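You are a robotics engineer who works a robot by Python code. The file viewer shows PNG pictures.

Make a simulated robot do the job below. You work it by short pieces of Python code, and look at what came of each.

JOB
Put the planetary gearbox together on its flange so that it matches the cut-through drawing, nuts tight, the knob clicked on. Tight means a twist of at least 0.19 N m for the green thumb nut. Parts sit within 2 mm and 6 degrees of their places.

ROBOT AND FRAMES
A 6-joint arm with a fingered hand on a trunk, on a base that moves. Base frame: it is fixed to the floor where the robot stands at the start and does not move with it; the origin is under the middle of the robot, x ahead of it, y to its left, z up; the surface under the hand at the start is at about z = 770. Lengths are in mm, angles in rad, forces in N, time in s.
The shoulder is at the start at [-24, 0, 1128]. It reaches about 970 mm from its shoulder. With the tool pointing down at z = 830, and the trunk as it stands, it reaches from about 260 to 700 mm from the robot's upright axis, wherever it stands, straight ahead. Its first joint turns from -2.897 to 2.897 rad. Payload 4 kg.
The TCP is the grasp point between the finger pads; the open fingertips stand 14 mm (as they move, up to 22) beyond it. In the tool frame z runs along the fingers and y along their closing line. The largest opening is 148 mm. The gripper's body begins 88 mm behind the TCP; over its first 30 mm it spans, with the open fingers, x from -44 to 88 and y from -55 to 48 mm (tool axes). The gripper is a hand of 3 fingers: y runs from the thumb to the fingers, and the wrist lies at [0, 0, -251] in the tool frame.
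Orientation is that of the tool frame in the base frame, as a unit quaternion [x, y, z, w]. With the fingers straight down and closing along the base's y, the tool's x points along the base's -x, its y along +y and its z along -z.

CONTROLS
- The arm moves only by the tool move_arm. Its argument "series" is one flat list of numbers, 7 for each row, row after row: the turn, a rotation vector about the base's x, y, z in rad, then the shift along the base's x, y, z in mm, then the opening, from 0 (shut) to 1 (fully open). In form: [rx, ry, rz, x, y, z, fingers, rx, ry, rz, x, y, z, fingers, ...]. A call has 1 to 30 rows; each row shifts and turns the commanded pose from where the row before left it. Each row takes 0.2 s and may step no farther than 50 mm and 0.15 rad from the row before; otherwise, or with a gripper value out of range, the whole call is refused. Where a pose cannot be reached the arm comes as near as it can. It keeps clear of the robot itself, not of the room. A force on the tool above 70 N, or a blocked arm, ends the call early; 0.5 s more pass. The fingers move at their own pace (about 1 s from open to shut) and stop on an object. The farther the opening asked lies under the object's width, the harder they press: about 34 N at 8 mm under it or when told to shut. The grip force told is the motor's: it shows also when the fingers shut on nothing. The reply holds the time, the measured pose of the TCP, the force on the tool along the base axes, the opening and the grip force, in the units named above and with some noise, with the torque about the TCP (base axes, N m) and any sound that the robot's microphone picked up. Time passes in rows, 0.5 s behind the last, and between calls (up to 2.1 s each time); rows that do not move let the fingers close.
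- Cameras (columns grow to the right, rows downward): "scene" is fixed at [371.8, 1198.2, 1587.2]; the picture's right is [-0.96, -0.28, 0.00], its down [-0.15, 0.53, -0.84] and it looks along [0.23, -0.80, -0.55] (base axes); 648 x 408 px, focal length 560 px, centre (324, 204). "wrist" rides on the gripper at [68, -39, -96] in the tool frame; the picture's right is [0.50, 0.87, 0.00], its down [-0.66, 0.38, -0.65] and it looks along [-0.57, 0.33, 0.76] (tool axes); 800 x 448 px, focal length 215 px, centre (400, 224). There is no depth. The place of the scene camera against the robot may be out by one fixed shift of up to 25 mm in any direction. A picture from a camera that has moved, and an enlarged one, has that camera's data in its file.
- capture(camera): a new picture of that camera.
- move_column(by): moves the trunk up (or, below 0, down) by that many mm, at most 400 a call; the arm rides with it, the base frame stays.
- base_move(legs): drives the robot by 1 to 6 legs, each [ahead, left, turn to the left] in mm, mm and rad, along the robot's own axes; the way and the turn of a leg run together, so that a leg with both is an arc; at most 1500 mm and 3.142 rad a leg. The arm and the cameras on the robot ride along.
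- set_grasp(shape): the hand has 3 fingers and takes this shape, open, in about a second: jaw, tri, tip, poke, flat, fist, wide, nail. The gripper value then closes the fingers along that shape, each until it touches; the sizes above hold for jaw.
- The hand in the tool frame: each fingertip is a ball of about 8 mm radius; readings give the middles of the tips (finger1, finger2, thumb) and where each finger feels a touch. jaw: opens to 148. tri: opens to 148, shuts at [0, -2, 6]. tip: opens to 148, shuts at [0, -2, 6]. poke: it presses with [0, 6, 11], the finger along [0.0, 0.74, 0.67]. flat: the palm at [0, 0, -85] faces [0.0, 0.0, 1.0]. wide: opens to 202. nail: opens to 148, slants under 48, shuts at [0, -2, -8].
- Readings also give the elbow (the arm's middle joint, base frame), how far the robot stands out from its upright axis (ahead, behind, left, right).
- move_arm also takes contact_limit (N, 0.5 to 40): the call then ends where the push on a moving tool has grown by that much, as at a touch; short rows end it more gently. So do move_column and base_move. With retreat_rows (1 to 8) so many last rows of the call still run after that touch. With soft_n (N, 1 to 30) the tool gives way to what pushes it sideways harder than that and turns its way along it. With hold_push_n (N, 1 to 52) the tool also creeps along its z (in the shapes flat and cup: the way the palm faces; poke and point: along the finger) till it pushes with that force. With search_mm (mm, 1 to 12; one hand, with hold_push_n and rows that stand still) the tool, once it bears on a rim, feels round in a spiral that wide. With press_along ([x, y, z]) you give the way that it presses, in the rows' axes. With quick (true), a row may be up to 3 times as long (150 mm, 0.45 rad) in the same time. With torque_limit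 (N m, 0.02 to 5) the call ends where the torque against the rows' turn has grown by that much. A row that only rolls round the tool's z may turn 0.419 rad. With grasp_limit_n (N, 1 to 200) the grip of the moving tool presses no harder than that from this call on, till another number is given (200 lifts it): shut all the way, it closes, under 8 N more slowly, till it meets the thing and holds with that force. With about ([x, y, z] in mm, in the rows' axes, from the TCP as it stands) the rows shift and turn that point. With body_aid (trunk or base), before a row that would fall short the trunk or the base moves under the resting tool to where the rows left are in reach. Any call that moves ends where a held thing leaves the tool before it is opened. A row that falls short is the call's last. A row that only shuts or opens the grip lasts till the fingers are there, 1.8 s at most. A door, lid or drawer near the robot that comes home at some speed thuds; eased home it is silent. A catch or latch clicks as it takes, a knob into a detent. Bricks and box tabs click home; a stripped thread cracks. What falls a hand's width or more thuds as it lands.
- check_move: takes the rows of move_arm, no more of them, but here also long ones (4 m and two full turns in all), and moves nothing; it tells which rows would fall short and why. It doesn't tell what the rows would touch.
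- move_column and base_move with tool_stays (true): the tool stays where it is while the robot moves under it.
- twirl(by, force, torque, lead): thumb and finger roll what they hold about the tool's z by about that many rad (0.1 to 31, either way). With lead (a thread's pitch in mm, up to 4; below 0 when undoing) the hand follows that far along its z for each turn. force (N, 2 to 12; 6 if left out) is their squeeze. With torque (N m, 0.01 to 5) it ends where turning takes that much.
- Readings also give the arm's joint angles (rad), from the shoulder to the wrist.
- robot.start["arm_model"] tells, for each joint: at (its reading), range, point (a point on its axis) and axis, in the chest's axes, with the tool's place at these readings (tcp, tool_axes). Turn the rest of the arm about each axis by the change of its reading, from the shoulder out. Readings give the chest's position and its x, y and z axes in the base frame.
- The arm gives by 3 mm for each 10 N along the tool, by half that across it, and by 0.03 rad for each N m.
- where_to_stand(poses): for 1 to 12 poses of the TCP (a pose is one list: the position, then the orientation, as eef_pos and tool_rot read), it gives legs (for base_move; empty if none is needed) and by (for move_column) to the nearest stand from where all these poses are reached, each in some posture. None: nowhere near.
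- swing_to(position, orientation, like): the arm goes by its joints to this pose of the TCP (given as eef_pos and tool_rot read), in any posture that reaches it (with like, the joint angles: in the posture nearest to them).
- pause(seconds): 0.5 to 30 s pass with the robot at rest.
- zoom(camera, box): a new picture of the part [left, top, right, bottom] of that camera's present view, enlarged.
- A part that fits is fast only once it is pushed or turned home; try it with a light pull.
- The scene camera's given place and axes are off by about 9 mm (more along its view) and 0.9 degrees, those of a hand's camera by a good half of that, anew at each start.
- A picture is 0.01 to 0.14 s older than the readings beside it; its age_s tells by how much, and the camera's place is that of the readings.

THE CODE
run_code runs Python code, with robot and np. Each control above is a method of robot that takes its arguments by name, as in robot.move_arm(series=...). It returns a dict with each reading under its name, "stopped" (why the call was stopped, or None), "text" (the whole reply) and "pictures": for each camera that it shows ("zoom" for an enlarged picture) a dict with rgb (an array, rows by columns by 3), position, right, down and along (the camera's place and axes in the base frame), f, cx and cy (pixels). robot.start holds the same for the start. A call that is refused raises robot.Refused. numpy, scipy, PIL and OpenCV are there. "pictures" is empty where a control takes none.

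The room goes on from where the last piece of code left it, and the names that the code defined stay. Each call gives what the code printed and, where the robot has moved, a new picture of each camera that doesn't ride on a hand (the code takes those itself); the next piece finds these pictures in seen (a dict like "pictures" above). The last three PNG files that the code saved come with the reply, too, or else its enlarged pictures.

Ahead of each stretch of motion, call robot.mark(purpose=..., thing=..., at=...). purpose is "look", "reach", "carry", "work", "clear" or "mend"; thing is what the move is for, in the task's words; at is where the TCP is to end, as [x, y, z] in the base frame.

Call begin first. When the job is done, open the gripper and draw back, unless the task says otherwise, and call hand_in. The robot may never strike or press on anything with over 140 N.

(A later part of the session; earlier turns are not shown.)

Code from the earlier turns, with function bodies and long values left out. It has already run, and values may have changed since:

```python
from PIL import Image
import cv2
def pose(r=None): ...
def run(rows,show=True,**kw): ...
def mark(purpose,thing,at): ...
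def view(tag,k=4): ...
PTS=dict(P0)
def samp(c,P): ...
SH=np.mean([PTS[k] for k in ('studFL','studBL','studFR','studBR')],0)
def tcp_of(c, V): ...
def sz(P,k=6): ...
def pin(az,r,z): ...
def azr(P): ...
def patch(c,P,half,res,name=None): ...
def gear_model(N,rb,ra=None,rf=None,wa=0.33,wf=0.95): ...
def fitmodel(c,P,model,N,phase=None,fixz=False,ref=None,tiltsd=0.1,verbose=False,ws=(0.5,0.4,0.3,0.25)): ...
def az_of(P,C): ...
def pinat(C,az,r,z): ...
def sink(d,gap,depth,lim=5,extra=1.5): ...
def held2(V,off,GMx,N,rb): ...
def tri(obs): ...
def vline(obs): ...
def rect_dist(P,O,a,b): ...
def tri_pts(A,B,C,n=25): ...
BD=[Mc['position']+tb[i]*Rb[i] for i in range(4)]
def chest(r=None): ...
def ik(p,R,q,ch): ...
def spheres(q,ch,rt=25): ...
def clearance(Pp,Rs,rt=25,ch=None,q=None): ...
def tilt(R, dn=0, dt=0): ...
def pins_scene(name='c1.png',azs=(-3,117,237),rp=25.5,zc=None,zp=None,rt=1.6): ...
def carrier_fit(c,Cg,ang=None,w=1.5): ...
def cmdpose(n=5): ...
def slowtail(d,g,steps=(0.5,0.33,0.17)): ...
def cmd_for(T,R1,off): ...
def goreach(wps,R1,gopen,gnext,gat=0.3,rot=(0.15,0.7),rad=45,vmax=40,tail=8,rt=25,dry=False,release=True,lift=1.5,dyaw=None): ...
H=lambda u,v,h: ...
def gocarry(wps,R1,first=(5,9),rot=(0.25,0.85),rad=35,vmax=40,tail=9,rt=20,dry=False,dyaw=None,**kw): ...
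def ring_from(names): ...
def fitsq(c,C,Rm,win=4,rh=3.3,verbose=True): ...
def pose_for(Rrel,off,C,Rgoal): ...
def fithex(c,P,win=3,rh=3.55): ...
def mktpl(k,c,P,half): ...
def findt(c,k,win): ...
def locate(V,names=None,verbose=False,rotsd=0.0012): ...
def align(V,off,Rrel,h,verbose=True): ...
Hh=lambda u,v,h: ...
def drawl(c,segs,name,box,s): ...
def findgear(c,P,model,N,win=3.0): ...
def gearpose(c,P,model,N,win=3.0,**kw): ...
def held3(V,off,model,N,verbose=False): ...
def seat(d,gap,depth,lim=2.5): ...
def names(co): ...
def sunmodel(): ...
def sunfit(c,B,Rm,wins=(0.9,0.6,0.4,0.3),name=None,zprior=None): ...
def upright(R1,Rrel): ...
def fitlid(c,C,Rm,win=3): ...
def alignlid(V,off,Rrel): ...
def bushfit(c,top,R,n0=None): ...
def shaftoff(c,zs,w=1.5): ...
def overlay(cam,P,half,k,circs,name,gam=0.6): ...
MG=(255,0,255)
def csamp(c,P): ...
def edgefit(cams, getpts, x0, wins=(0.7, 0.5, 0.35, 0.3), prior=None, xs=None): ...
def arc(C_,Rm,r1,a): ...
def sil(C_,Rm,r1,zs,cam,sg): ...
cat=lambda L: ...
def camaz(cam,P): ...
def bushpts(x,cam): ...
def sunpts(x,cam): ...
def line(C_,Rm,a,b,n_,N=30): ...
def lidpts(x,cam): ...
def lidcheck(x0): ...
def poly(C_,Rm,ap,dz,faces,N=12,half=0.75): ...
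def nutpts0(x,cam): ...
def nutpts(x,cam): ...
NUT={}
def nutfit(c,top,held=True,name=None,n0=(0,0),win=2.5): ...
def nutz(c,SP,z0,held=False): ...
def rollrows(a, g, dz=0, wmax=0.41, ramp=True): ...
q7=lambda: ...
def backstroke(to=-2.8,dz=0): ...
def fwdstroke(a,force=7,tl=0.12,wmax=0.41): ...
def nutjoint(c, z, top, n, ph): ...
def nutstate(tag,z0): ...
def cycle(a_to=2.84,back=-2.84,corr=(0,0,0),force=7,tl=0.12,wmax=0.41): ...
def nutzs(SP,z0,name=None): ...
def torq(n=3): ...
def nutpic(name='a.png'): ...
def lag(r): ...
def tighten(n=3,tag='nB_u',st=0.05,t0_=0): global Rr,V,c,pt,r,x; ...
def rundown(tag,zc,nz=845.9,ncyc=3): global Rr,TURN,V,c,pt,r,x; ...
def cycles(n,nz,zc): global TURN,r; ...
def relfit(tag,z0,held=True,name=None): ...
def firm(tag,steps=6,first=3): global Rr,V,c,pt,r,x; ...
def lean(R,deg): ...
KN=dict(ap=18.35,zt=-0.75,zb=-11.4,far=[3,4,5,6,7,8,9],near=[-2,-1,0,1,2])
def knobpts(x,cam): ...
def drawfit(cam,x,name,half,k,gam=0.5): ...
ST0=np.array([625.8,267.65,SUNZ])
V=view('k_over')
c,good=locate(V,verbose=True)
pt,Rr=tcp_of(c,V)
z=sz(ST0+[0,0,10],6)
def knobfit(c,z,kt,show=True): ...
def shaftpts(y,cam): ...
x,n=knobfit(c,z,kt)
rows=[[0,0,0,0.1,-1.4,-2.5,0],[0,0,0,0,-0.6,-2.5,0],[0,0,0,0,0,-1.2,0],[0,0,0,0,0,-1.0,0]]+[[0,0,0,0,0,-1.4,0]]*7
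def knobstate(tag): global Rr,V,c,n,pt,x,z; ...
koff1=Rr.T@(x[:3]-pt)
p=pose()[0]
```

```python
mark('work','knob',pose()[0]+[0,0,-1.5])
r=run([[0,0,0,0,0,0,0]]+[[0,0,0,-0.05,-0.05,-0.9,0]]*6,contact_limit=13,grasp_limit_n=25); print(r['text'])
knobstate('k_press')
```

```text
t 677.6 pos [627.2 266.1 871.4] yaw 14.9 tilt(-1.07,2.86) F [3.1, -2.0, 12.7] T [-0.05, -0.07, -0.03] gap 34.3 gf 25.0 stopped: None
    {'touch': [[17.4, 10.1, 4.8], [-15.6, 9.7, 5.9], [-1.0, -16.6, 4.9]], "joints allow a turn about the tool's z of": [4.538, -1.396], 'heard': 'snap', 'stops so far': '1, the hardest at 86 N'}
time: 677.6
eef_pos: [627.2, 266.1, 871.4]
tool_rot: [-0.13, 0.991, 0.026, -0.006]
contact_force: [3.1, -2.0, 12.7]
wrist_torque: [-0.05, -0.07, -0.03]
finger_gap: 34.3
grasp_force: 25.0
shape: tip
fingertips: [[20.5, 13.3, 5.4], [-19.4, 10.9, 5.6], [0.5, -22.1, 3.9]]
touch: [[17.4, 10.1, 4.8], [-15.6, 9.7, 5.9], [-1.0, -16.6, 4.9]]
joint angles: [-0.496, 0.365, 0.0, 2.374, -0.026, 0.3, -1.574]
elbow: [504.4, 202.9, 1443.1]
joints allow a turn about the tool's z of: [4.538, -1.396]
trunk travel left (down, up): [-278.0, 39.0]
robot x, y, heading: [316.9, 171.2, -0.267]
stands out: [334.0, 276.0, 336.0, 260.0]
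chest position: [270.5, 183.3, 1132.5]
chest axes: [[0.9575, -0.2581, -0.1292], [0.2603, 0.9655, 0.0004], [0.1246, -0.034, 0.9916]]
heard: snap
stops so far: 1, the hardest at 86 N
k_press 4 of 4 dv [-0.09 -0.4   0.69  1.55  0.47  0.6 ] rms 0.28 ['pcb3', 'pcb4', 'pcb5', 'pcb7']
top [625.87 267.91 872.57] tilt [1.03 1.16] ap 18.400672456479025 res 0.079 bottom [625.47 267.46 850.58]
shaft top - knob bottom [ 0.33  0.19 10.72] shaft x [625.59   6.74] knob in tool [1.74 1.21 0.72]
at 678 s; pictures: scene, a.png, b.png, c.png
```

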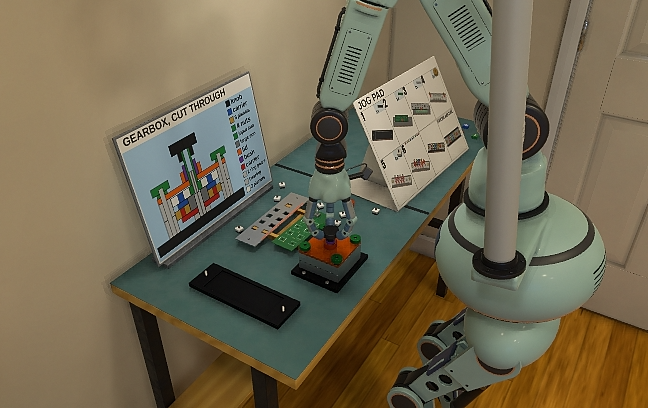

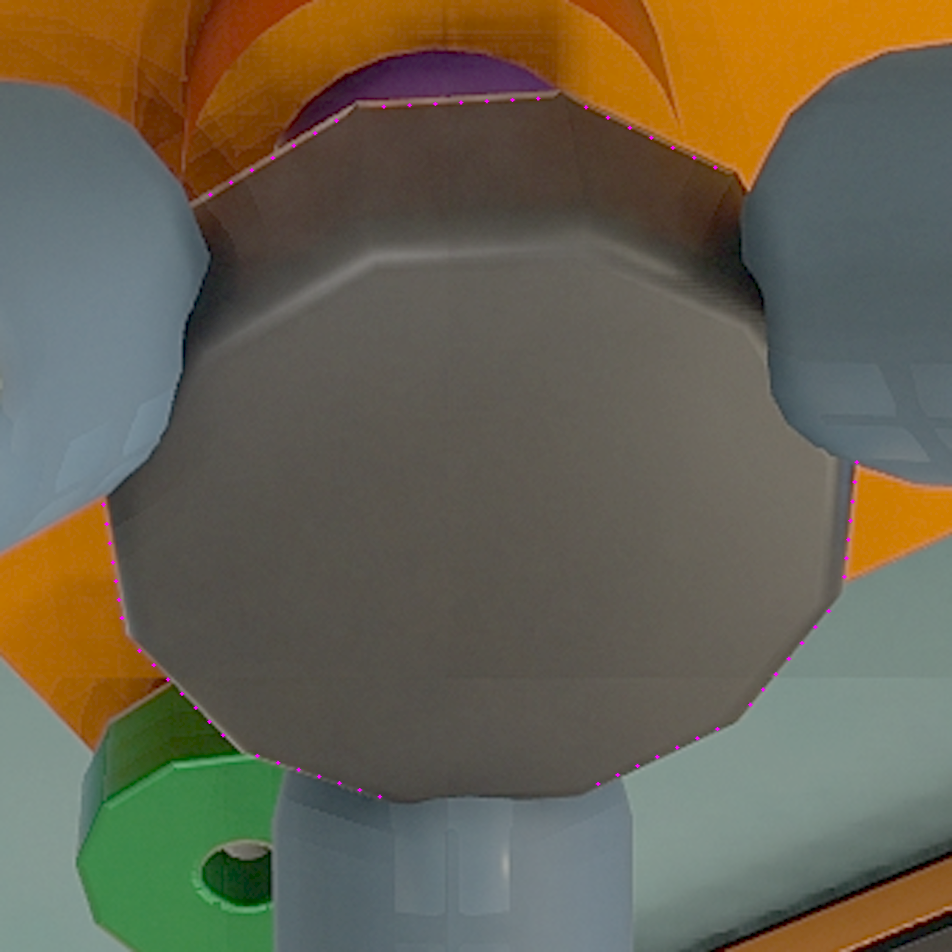

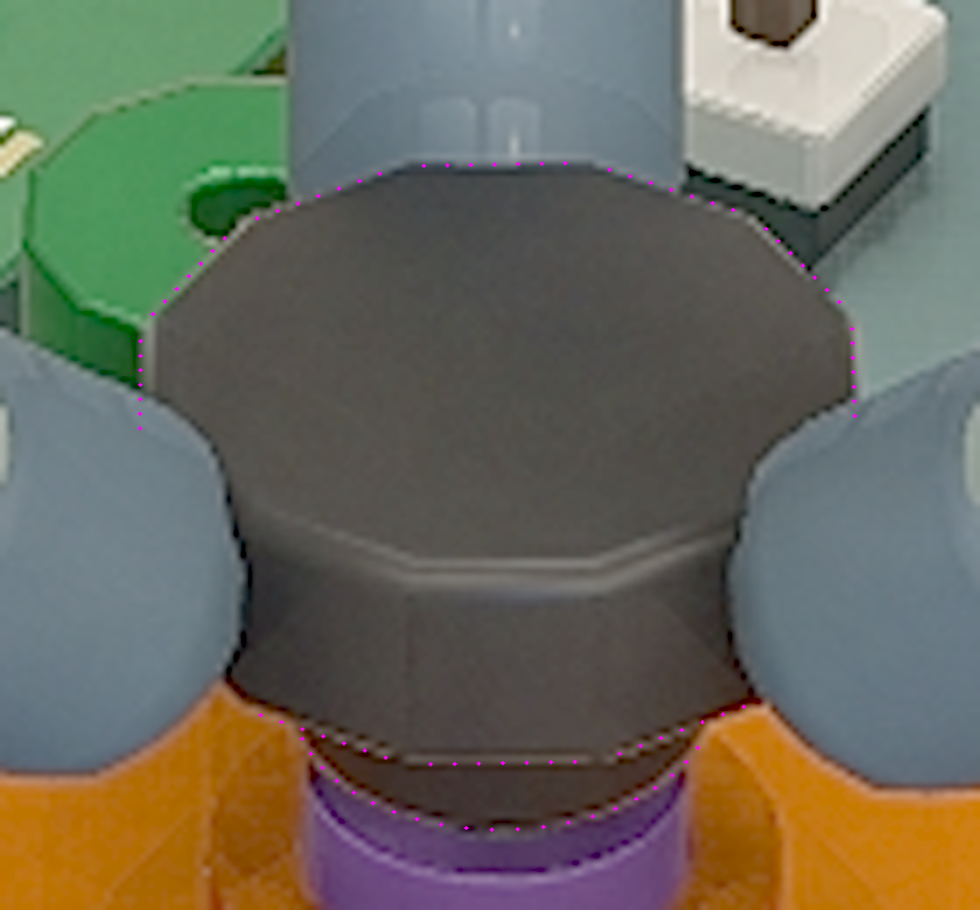

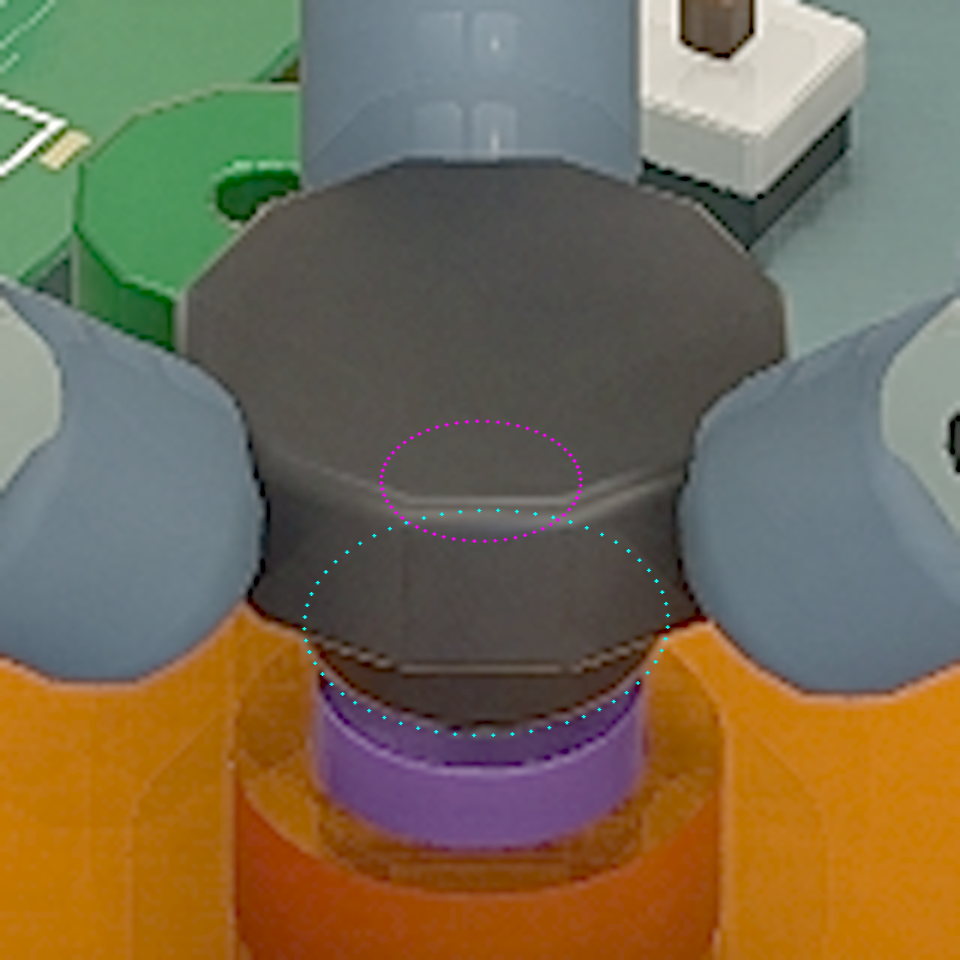

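```python
mark('work','knob',pose()[0]+[0,0,3])
r=run([[0,0,0,0,0.1,2.2,0],[0,0,0,0,0.1,2.0,0]])
if r['contact_force'][2]>-1.5:
    lim=float(np.clip(2.5+r['contact_force'][2],1.5,6))
    r=run([[0,0,0,0,0,0.7,0]]*5+[[0,0,0,0,0,0,0]]*2,contact_limit=lim)
knobstate('k_pull')
```

```text
t 678.3 pos [625.7 266.5 873.5] yaw 14.8 tilt(-1.18,2.85) F [2.9, -2.4, 2.5] T [-0.06, -0.09, -0.01] gap 34.2 gf 24.6 stopped: None
    {'touch': [[16.8, 9.9, 5.4], [-15.2, 10.1, 6.2], [0.5, -16.8, 5.2]], "joints allow a turn about the tool's z of": [4.538, -1.396], 'stops so far': '1, the hardest at 86 N'}
t 679.9 pos [624.8 265.7 875.6] yaw 14.9 tilt(-1.07,2.86) F [3.7, -0.1, -0.8] T [-0.03, -0.1, -0.03] gap 34.2 gf 25.1 stopped: None
    {'mean force': [2.95, -0.97, -1.0], 'touch': [[17.0, 10.2, 5.0], [-15.2, 10.3, 5.9], [0.5, -17.6, 4.7]], "joints allow a turn about the tool's z of": [4.538, -1.396], 'stops so far': '1, the hardest at 86 N'}
k_pull 3 of 3 dv [-0.28 -0.15  0.64  0.85  0.32 -0.36] rms 0.23 ['pcb4', 'pcb5', 'pcb7']
top [625.25 267.43 874.05] tilt [0.16 0.27] ap 18.444539582338464 res 0.054 bottom [625.19 267.33 852.05]
shaft top - knob bottom [0.61 0.32 9.25] shaft x [625.24   6.02] knob in tool [1.45 1.41 2.08]
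at 680 s; pictures: scene, a.png, b.png, c.png
```

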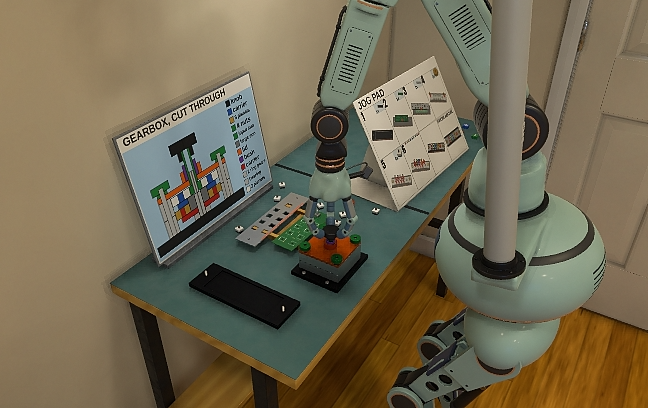

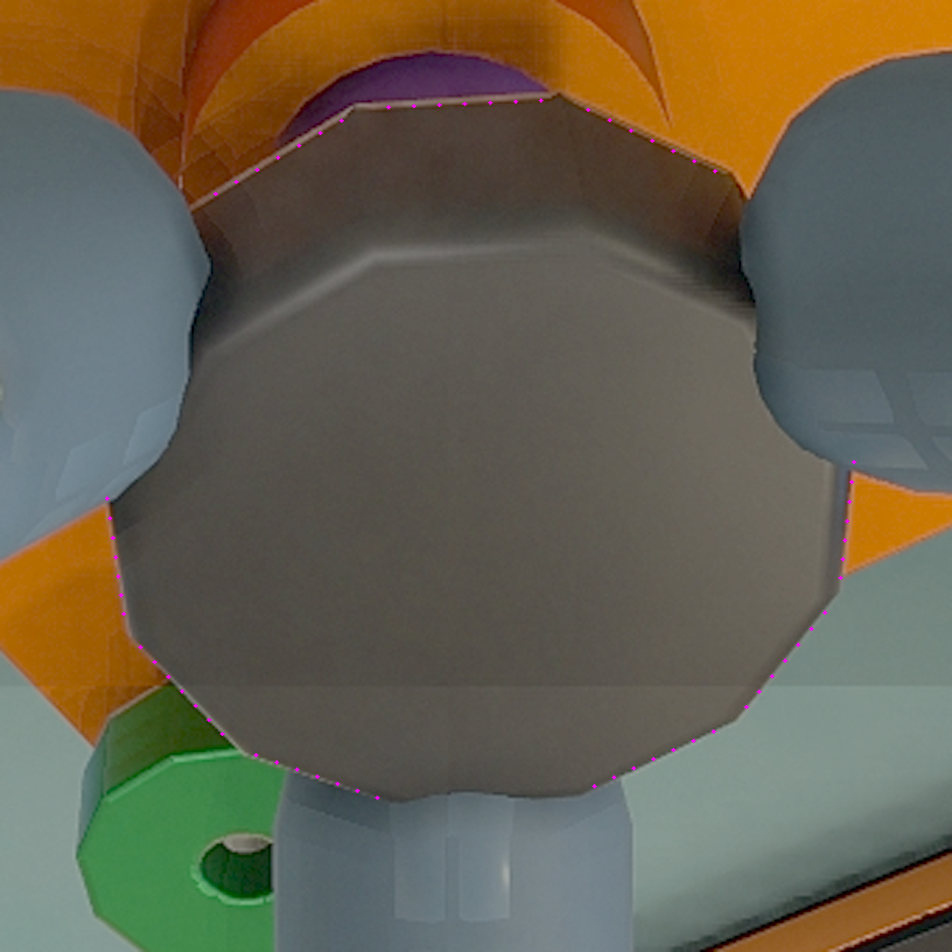

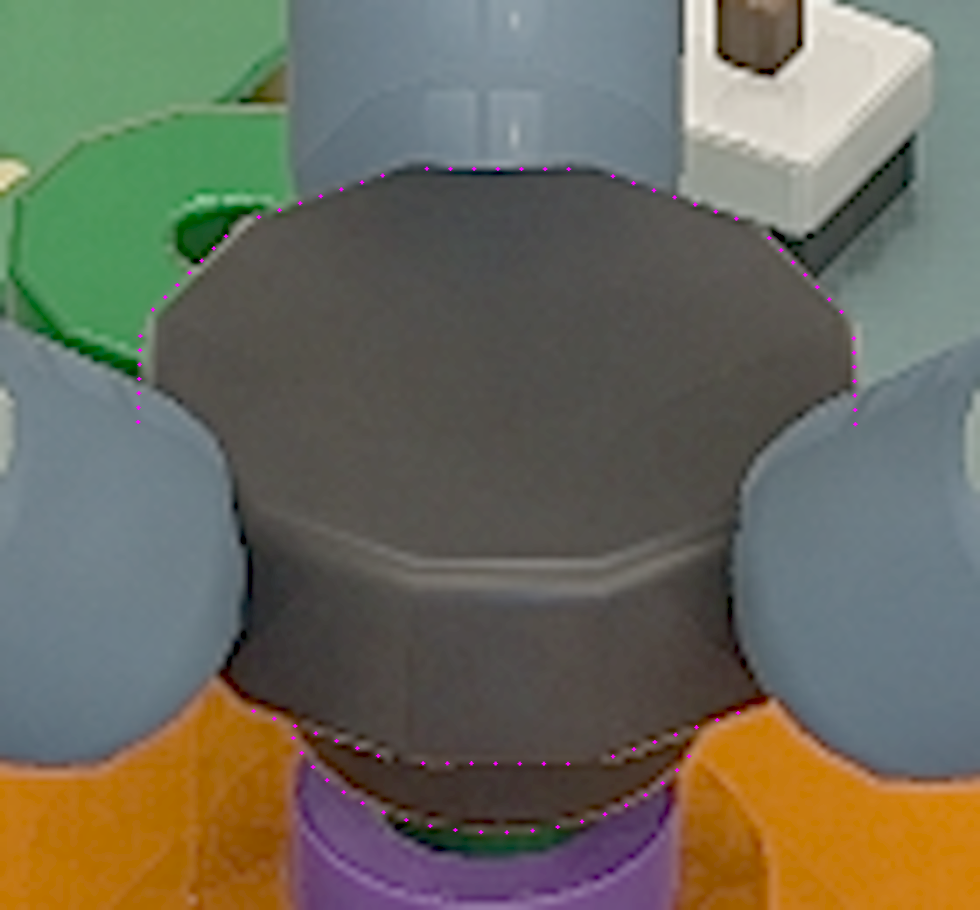

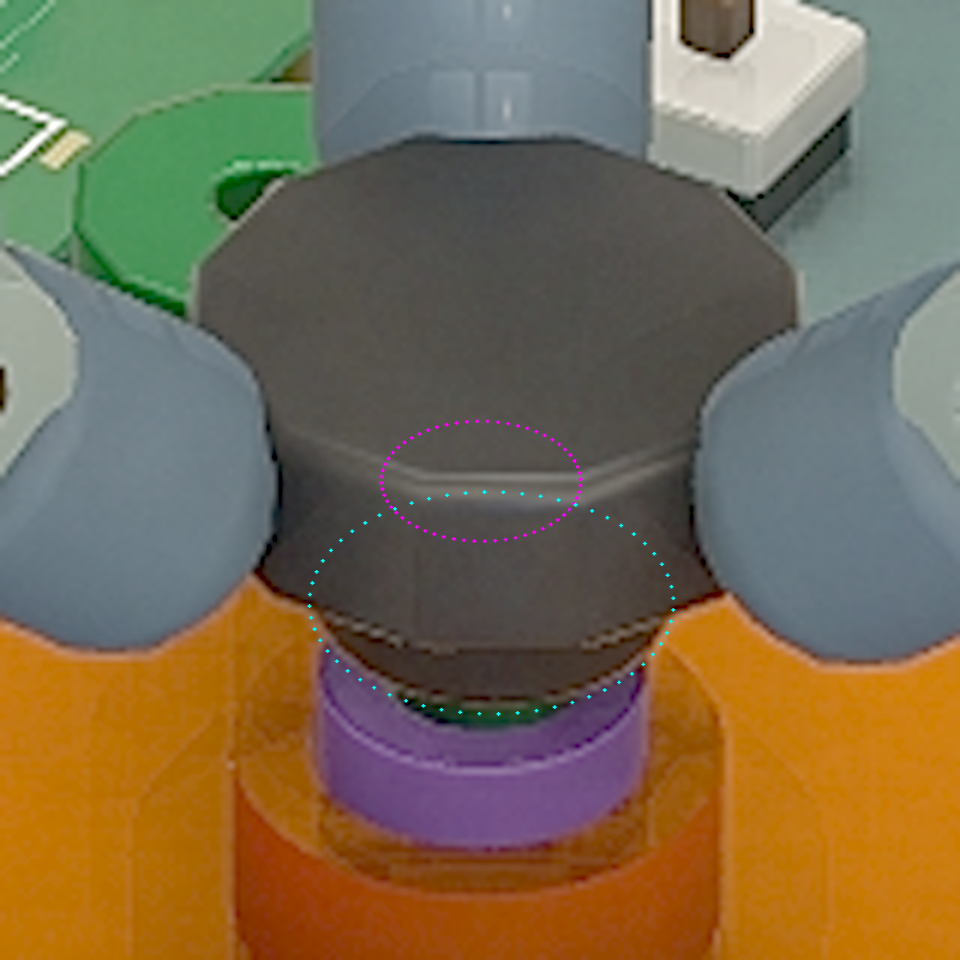

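```python
r=run([[0,0,0,0.1,0,0.6,0]]*4+[[0,0,0,0,0,0,0]]*2,contact_limit=2.5)
knobstate('k_pull2')
```

```text
t 681.1 pos [625.  265.5 875.8] yaw 14.8 tilt(-0.97,2.99) F [3.2, 0.5, -0.8] T [-0.02, -0.06, 0.0] gap 33.9 gf 24.2 stopped: stopped in row 4: the force on the tool changed by as much as was asked; the commanded pose now lies on the row's line, as far along as the tool got
    {'touch': [[17.1, 9.5, 5.7], [-15.0, 9.4, 5.9], [-0.1, -17.4, 4.9]], "joints allow a turn about the tool's z of": [4.538, -1.396], 'stops so far': '1, the hardest at 86 N', 'stopped in row 4': "the force on the tool changed by as much as was asked; the commanded pose now lies on the row's line, as far along as the tool got"}
k_pull2 4 of 4 dv [-0.2  -0.17  0.7   0.83  0.37 -0.32] rms 0.24 ['pcb3', 'pcb4', 'pcb5', 'pcb7']
top [625.31 267.23 874.33] tilt [0.18 0.17] ap 18.44090927737187 res 0.063 bottom [625.24 267.17 852.33]
shaft top - knob bottom [0.56 0.48 8.97] shaft x [625.6    5.99] knob in tool [1.56 1.42 2.03]
at 681 s; pictures: scene, a.png, b.png, c.png
```

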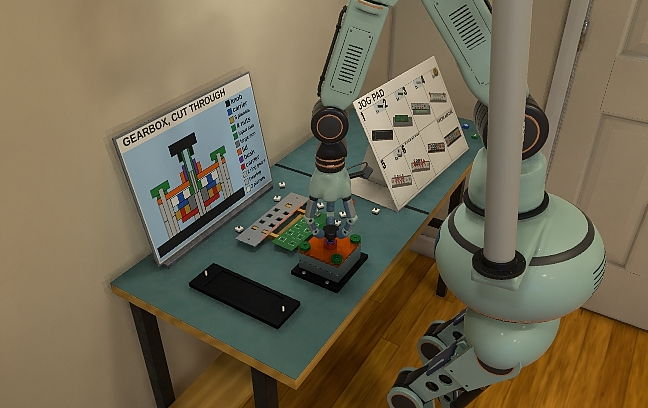

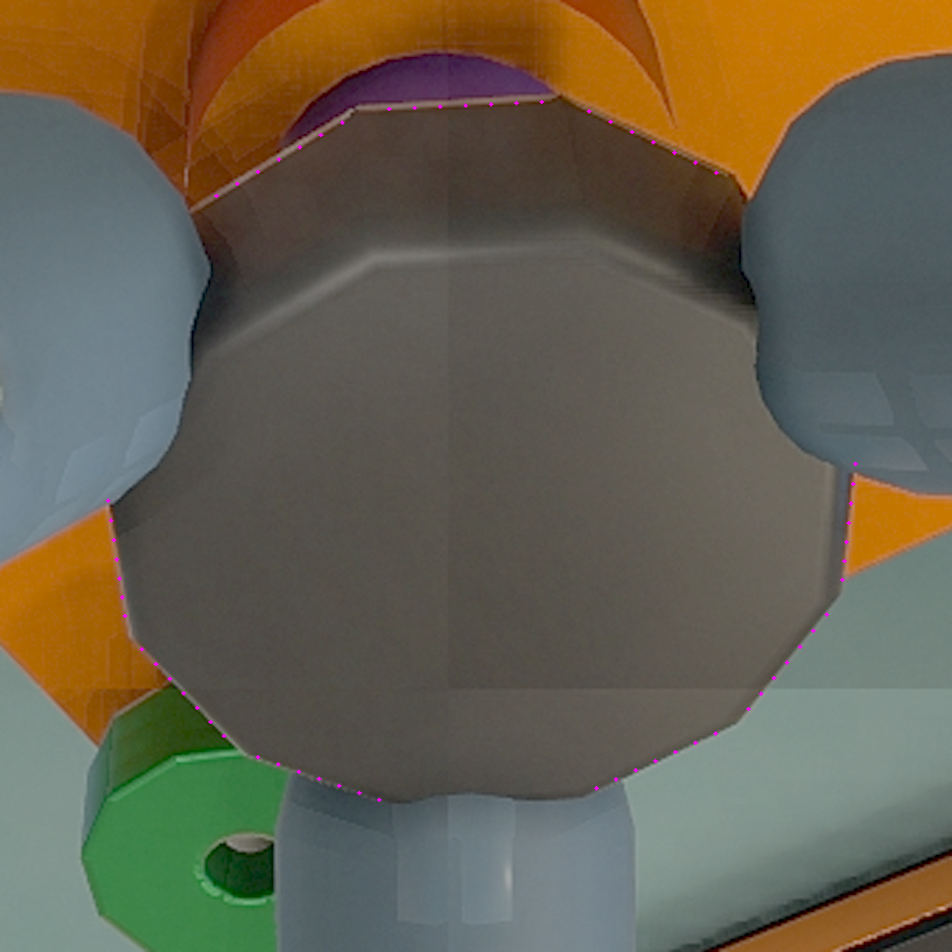

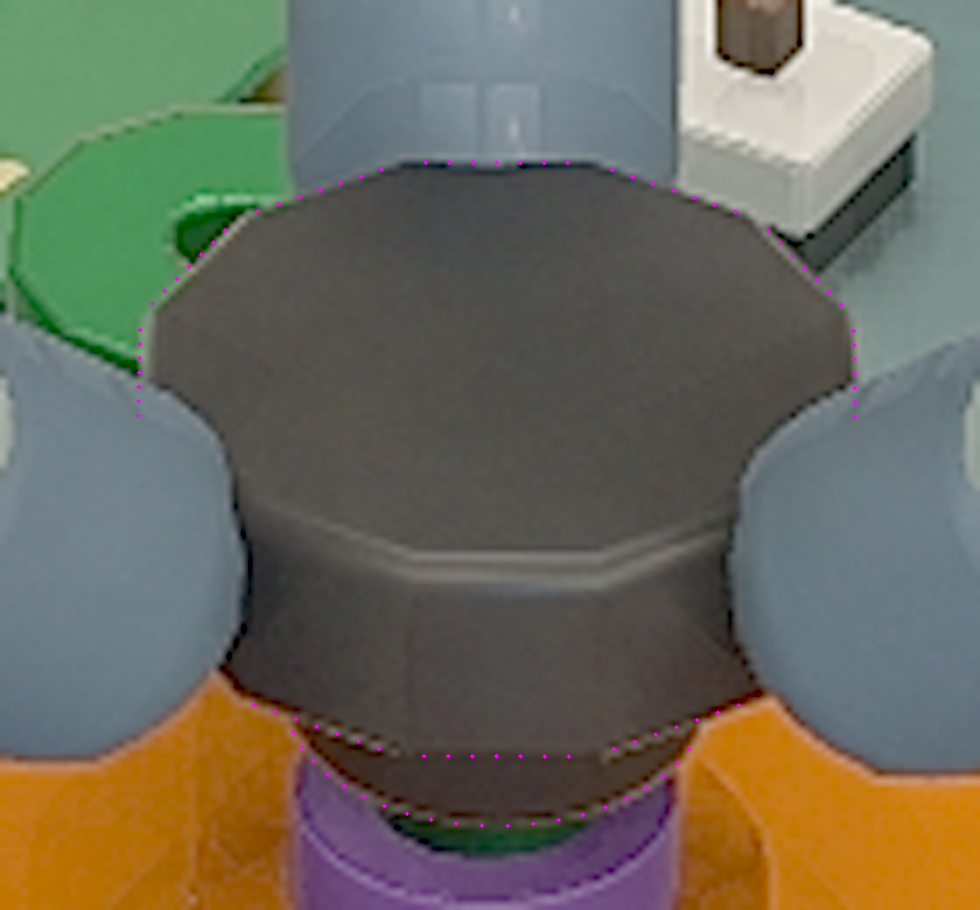

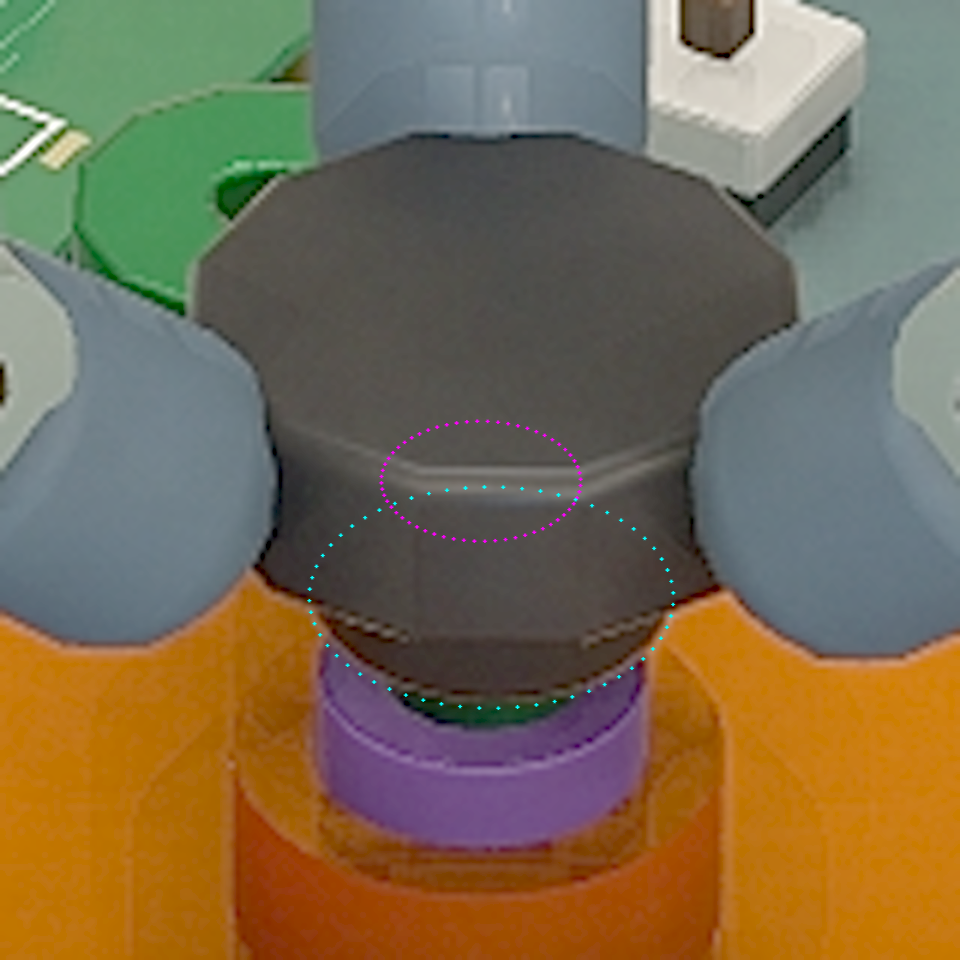

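```python
mark('work','knob',pose()[0]+[0.4,0,-1.8])
r=run([[0,0,0,0.2,0,-0.9,0]]*2+[[0,0,0,0,0,-0.7,0]]*4,contact_limit=4)
knobstate('k_back')
```

```text
t 683.0 pos [625.5 265.5 872.8] yaw 14.8 tilt(-1.18,2.85) F [1.0, 0.0, 0.3] T [0.0, -0.04, 0.01] gap 33.9 gf 25.7 stopped: stopped in row 6: the force on the tool changed by as much as was asked; the commanded pose now lies on the row's line, as far along as the tool got
    {'touch': [[17.1, 9.4, 4.7], [-14.8, 10.4, 6.3], [-0.2, -16.9, 5.1]], "joints allow a turn about the tool's z of": [4.538, -1.396], 'stops so far': '1, the hardest at 86 N', 'stopped in row 6': "the force on the tool changed by as much as was asked; the commanded pose now lies on the row's line, as far along as the tool got"}
k_back 4 of 4 dv [-0.25 -0.26  0.82  0.82  0.36  0.3 ] rms 0.30 ['pcb3', 'pcb4', 'pcb5', 'pcb7']
top [625.69 267.34 872.85] tilt [-0.03  0.12] ap 18.320854274183006 res 0.087 bottom [625.7  267.29 850.85]
shaft top - knob bottom [ 0.1   0.36 10.45] shaft x [625.81   5.81] knob in tool [2.06 1.33 1.44]
at 683 s; pictures: scene, a.png, b.png, c.png
```

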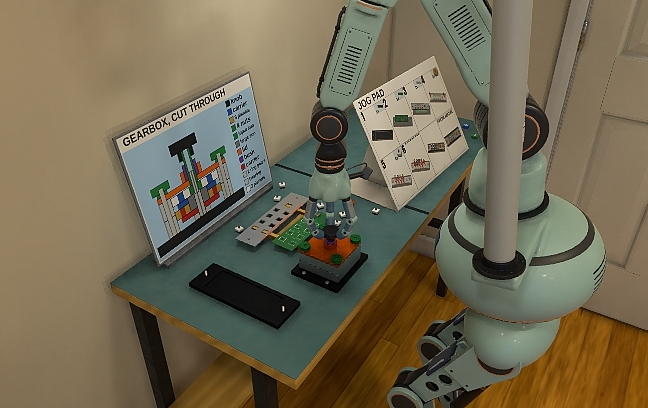

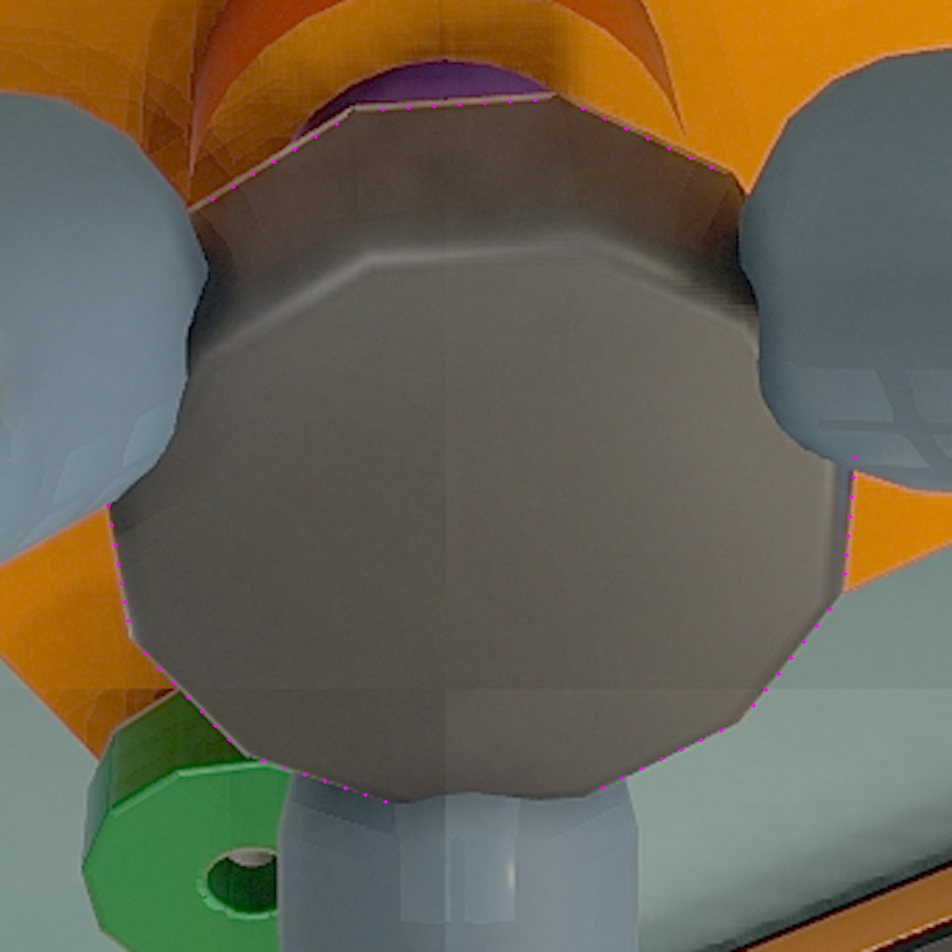

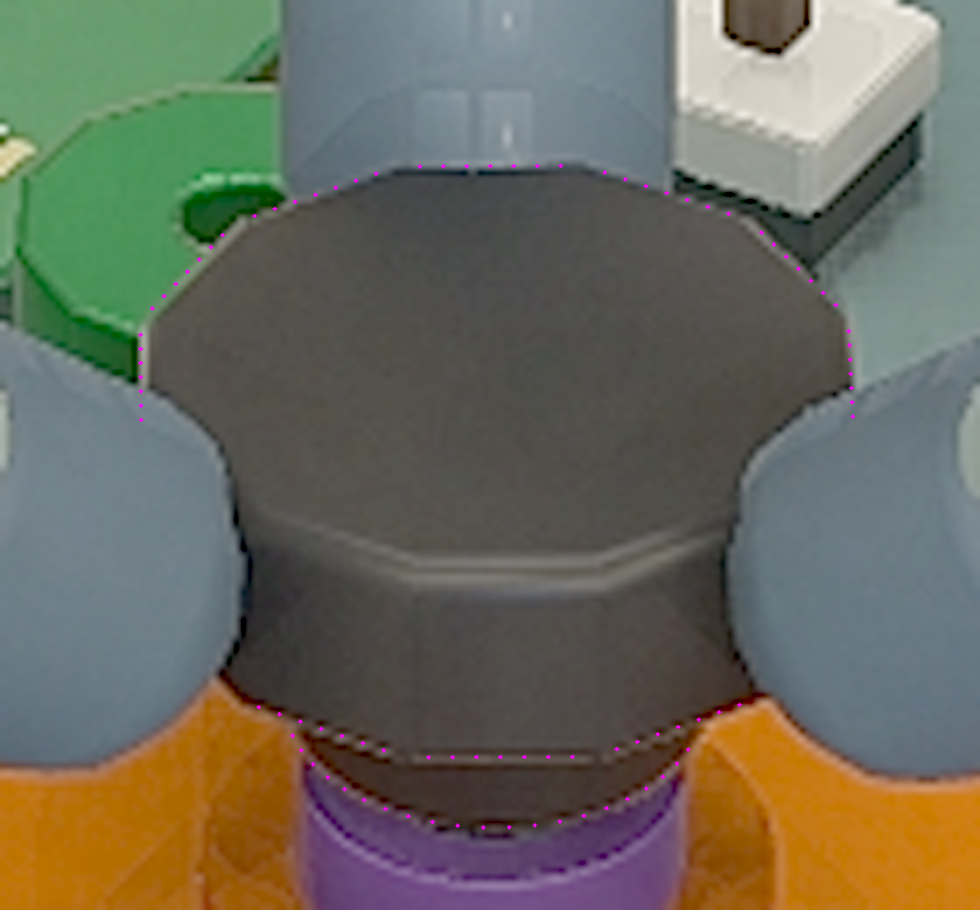

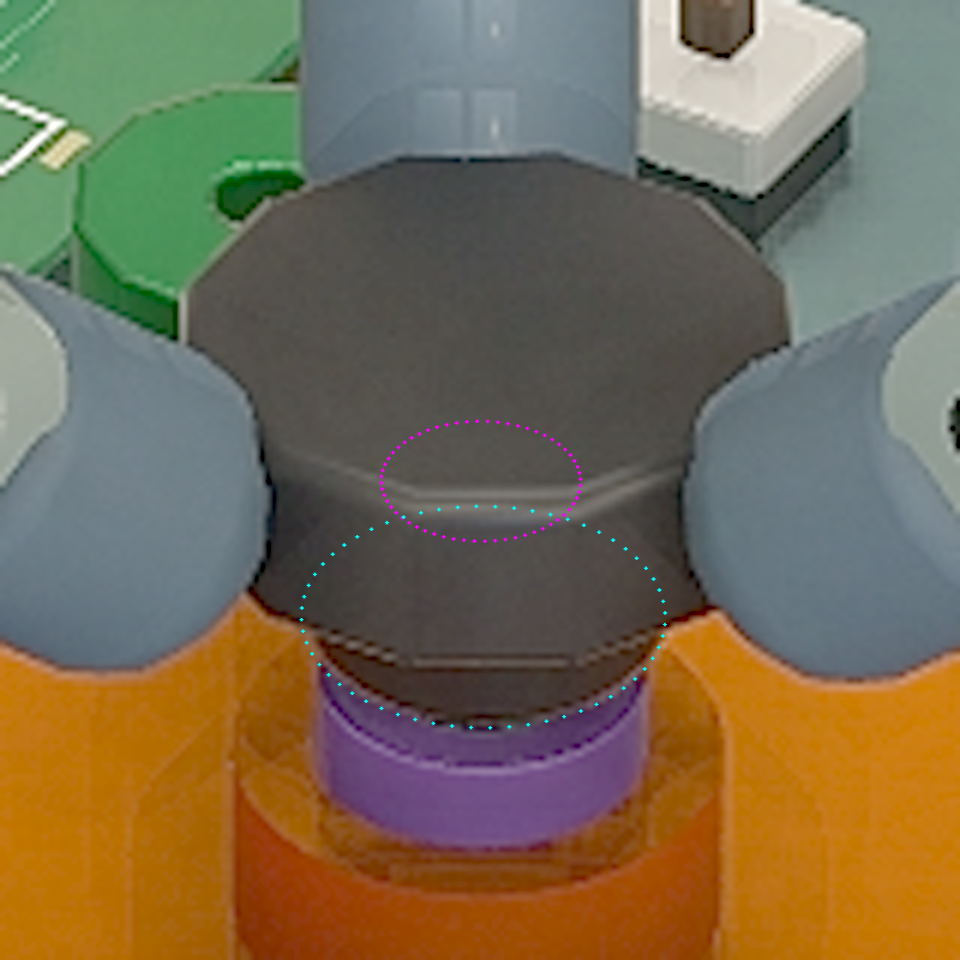

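```python
p=pose()[0]; mark('clear','knob',p+[0,0,120])
rows=[[0,0,0,0,0,dz,g_/148] for dz,g_ in ((4,58),(12,58),(24,58),(32,70),(28,70),(15,70),(5,70))]
print(robot.check_move(series=[float(v) for v in np.array(rows).ravel()])['text'][:200])
r=run([[0,0,0,0,0,0,58/148]])
if r['finger_gap']>48 and not r['stopped']: r=run(rows)
z=sz(np.r_[SH[:2],825],5); Image.fromarray((255*(z['rgb']/255.)**0.75).astype(np.uint8)).resize((1296,816),Image.BICUBIC).save('a.png')
V=view('final'); c,good=locate(V,verbose=True)
Image.fromarray((255*(cv2.resize(V['rgb'],(1600,896),interpolation=cv2.INTER_AREA)/255.)**0.7).astype(np.uint8)).save('b.png')
for k in ('studFR','studFL','studBR','studBL'): print(k,end=' '); nutzs(PTS[k],841.8)
```

```text
every row is in reach
fingertips at the last pose, as now bent (base frame): [[602.0, 274.0, 990.0], [641.0, 282.0, 989.0], [631.0, 246.0, 988.0]]
t 684.1 pos [625.2 265.5 872.4] yaw 14.8 tilt(-1.29,2.84) F [0.2, -0.6, 0.6] T [-0.01, 0.0, -0.03] gap 57.7 gf 0.2 stopped: None
    {'mean force': [0.42, 0.05, 0.91], "joints allow a turn about the tool's z of": [4.538, -1.396], 'stops so far': '1, the hardest at 86 N'}
t 685.8 pos [625.1 267.8 992.8] yaw 14.8 tilt(-1.29,2.84) F [-0.2, -0.6, 0.6] T [0.02, 0.0, 0.0] gap 69.0 gf 0.1 stopped: None
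    {"joints allow a turn about the tool's z of": [4.538, -1.396], 'stops so far': '1, the hardest at 86 N'}
final 6 of 6 dv [-0.68 -0.51  0.91  1.07 -0.47  0.34] rms 0.15 ['pcb2', 'pcb3', 'pcb4', 'pcb5', 'pcb7', 'panelR']
studFR scene: nut top 841.99 (0.09 over seat) resid px [-0.11 -0.  ] (3.31, 0.64, 0.038)
studFL scene: nut top 841.66 (-0.24 over seat) resid px [-0.21 -0.  ] (3.17, 0.41, 0.038)
studBR scene: nut top 841.97 (0.07 over seat) resid px [-0.24  0.  ] (3.31, 0.78, 0.026)
studBL scene: nut top 841.88 (-0.02 over seat) resid px [-0.05  0.  ] (3.29, 0.64, 0.039)
at 686 s; pictures: scene, a.png, b.png
```

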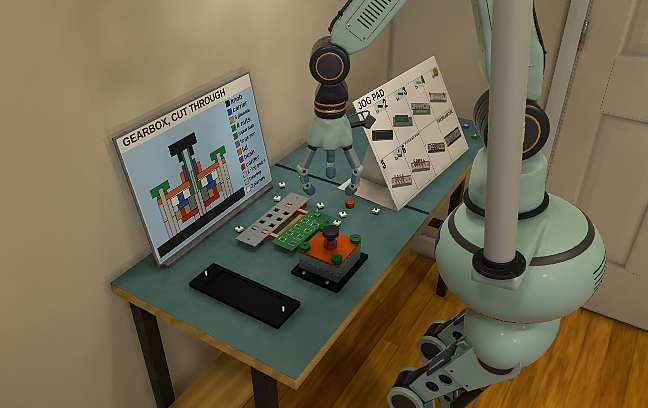

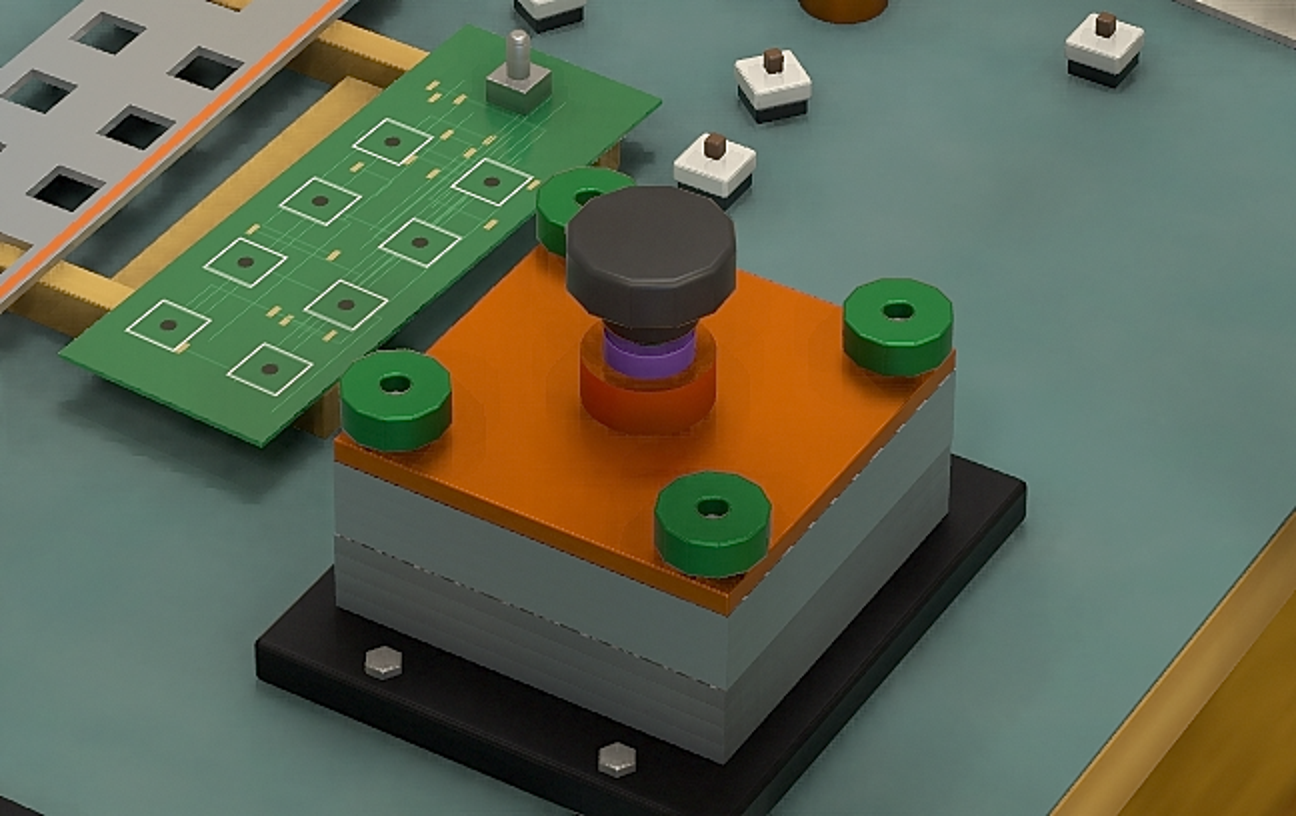

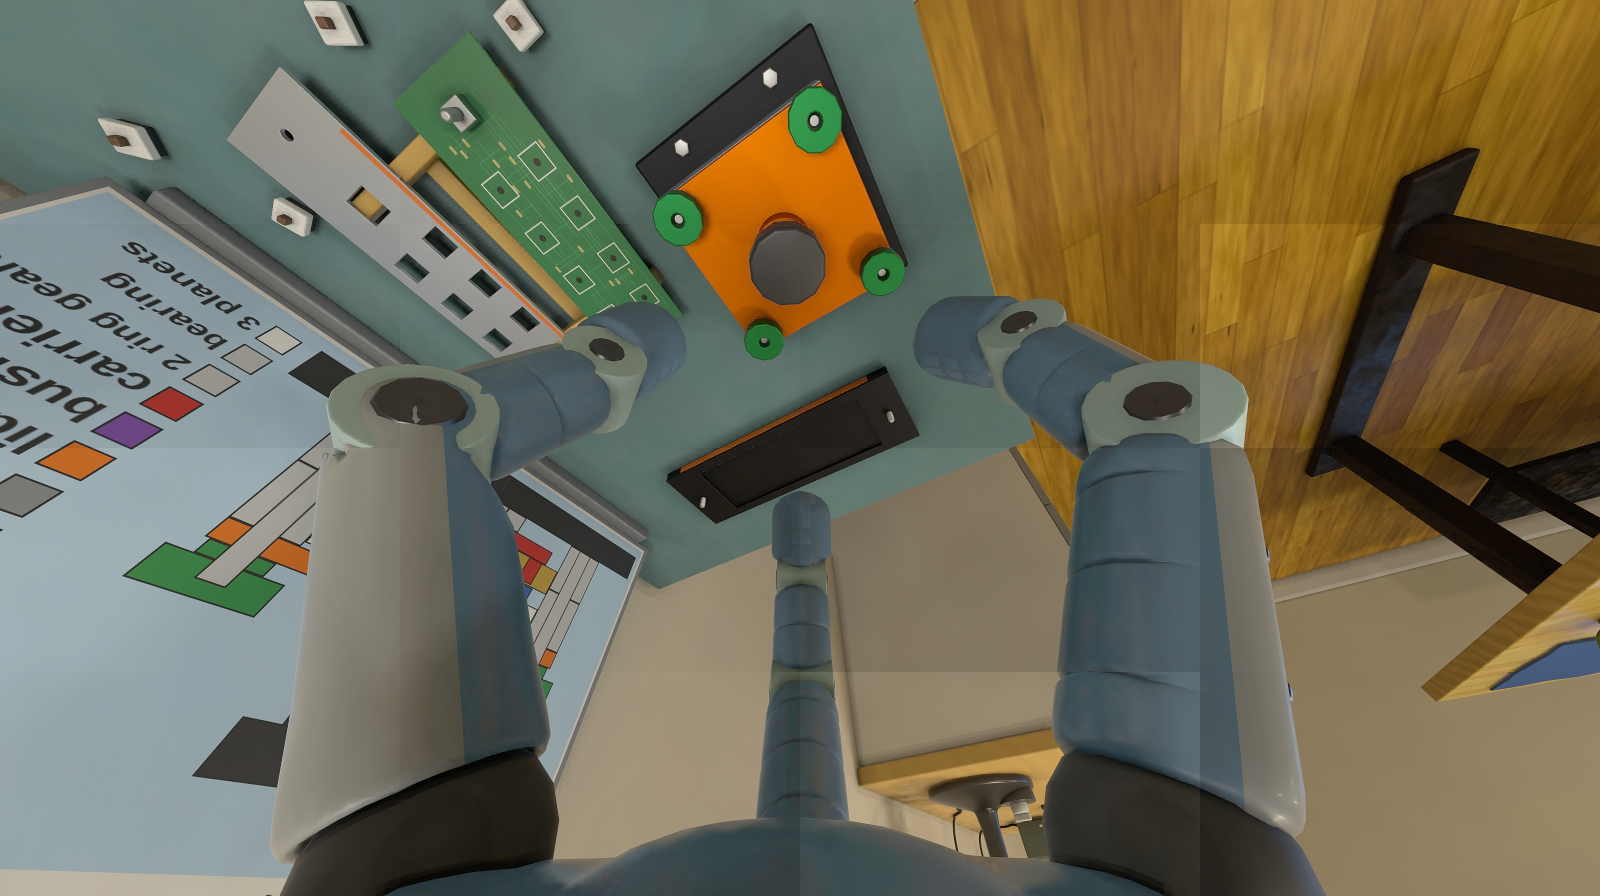

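```python
for k in ('studFR','studFL','studBR','studBL'):
    z_=sz(PTS[k],6); NUT['faces']=[3,4,5,6,7,8,9]; print(k,end=' '); nutz(c,PTS[k],841.9)
zb=sz((BD[0]+BD[2])/2+[0,0,10],2.6)
W_=np.linalg.norm(BD[1]-BD[0]); H_=np.linalg.norm(BD[3]-BD[0]); k_=3
uu,vv=np.meshgrid((np.arange(int(W_*k_))+.5)/k_/W_,(np.arange(int(H_*k_))+.5)/k_/H_)
Q=BD[0]+uu[...,None]*(BD[1]-BD[0])+vv[...,None]*(BD[3]-BD[0]); Image.fromarray(samp(zb,Q).astype(np.uint8)).save('a.png')
s0=robot.start['pictures']['scene']['rgb']; s1=robot.capture(camera='scene')['pictures']['scene']['rgb']
Image.fromarray(cv2.resize(np.vstack([s0[50:340,100:500],s1[50:340,100:500]]),None,fx=2.6,fy=2.6,interpolation=cv2.INTER_CUBIC)).save('b.png')
z=sz(ST0,6); KN['fars']=[3,4,5,6,7,8,9]; KN['nears']=[-2,-1,0,1,2]; KN['far']=[3,4,5,6,7,8,9]; KN['C']=np.r_[ST0[:2],873.]; KN['ph']=x[5]
xf,q_=edgefit([z,c],knobpts,np.r_[ST0[:2],873,0,0,x[5],18.3],xs=[1,1,1,.05,.05,.1,1],wins=(0.8,0.6,0.4,0.3)); print('knob top',xf[:3],np.degrees(xf[3:5]),q_)
```

```text
studFR nut top z 841.59 (-0.31 over its seat) phase 12.8 score 0.49 0.184
studFL nut top z 841.80 (-0.10 over its seat) phase 5.4 score 0.46 0.148
studBR nut top z 841.10 (-0.80 over its seat) phase 9.2 score 0.49 0.132
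studBL nut top z 842.09 (0.19 over its seat) phase 20.8 score 0.49 0.098
knob top [625.48 267.35 872.63] [0.92 1.53] 0.075
at 686 s; pictures: a.png, b.png
```

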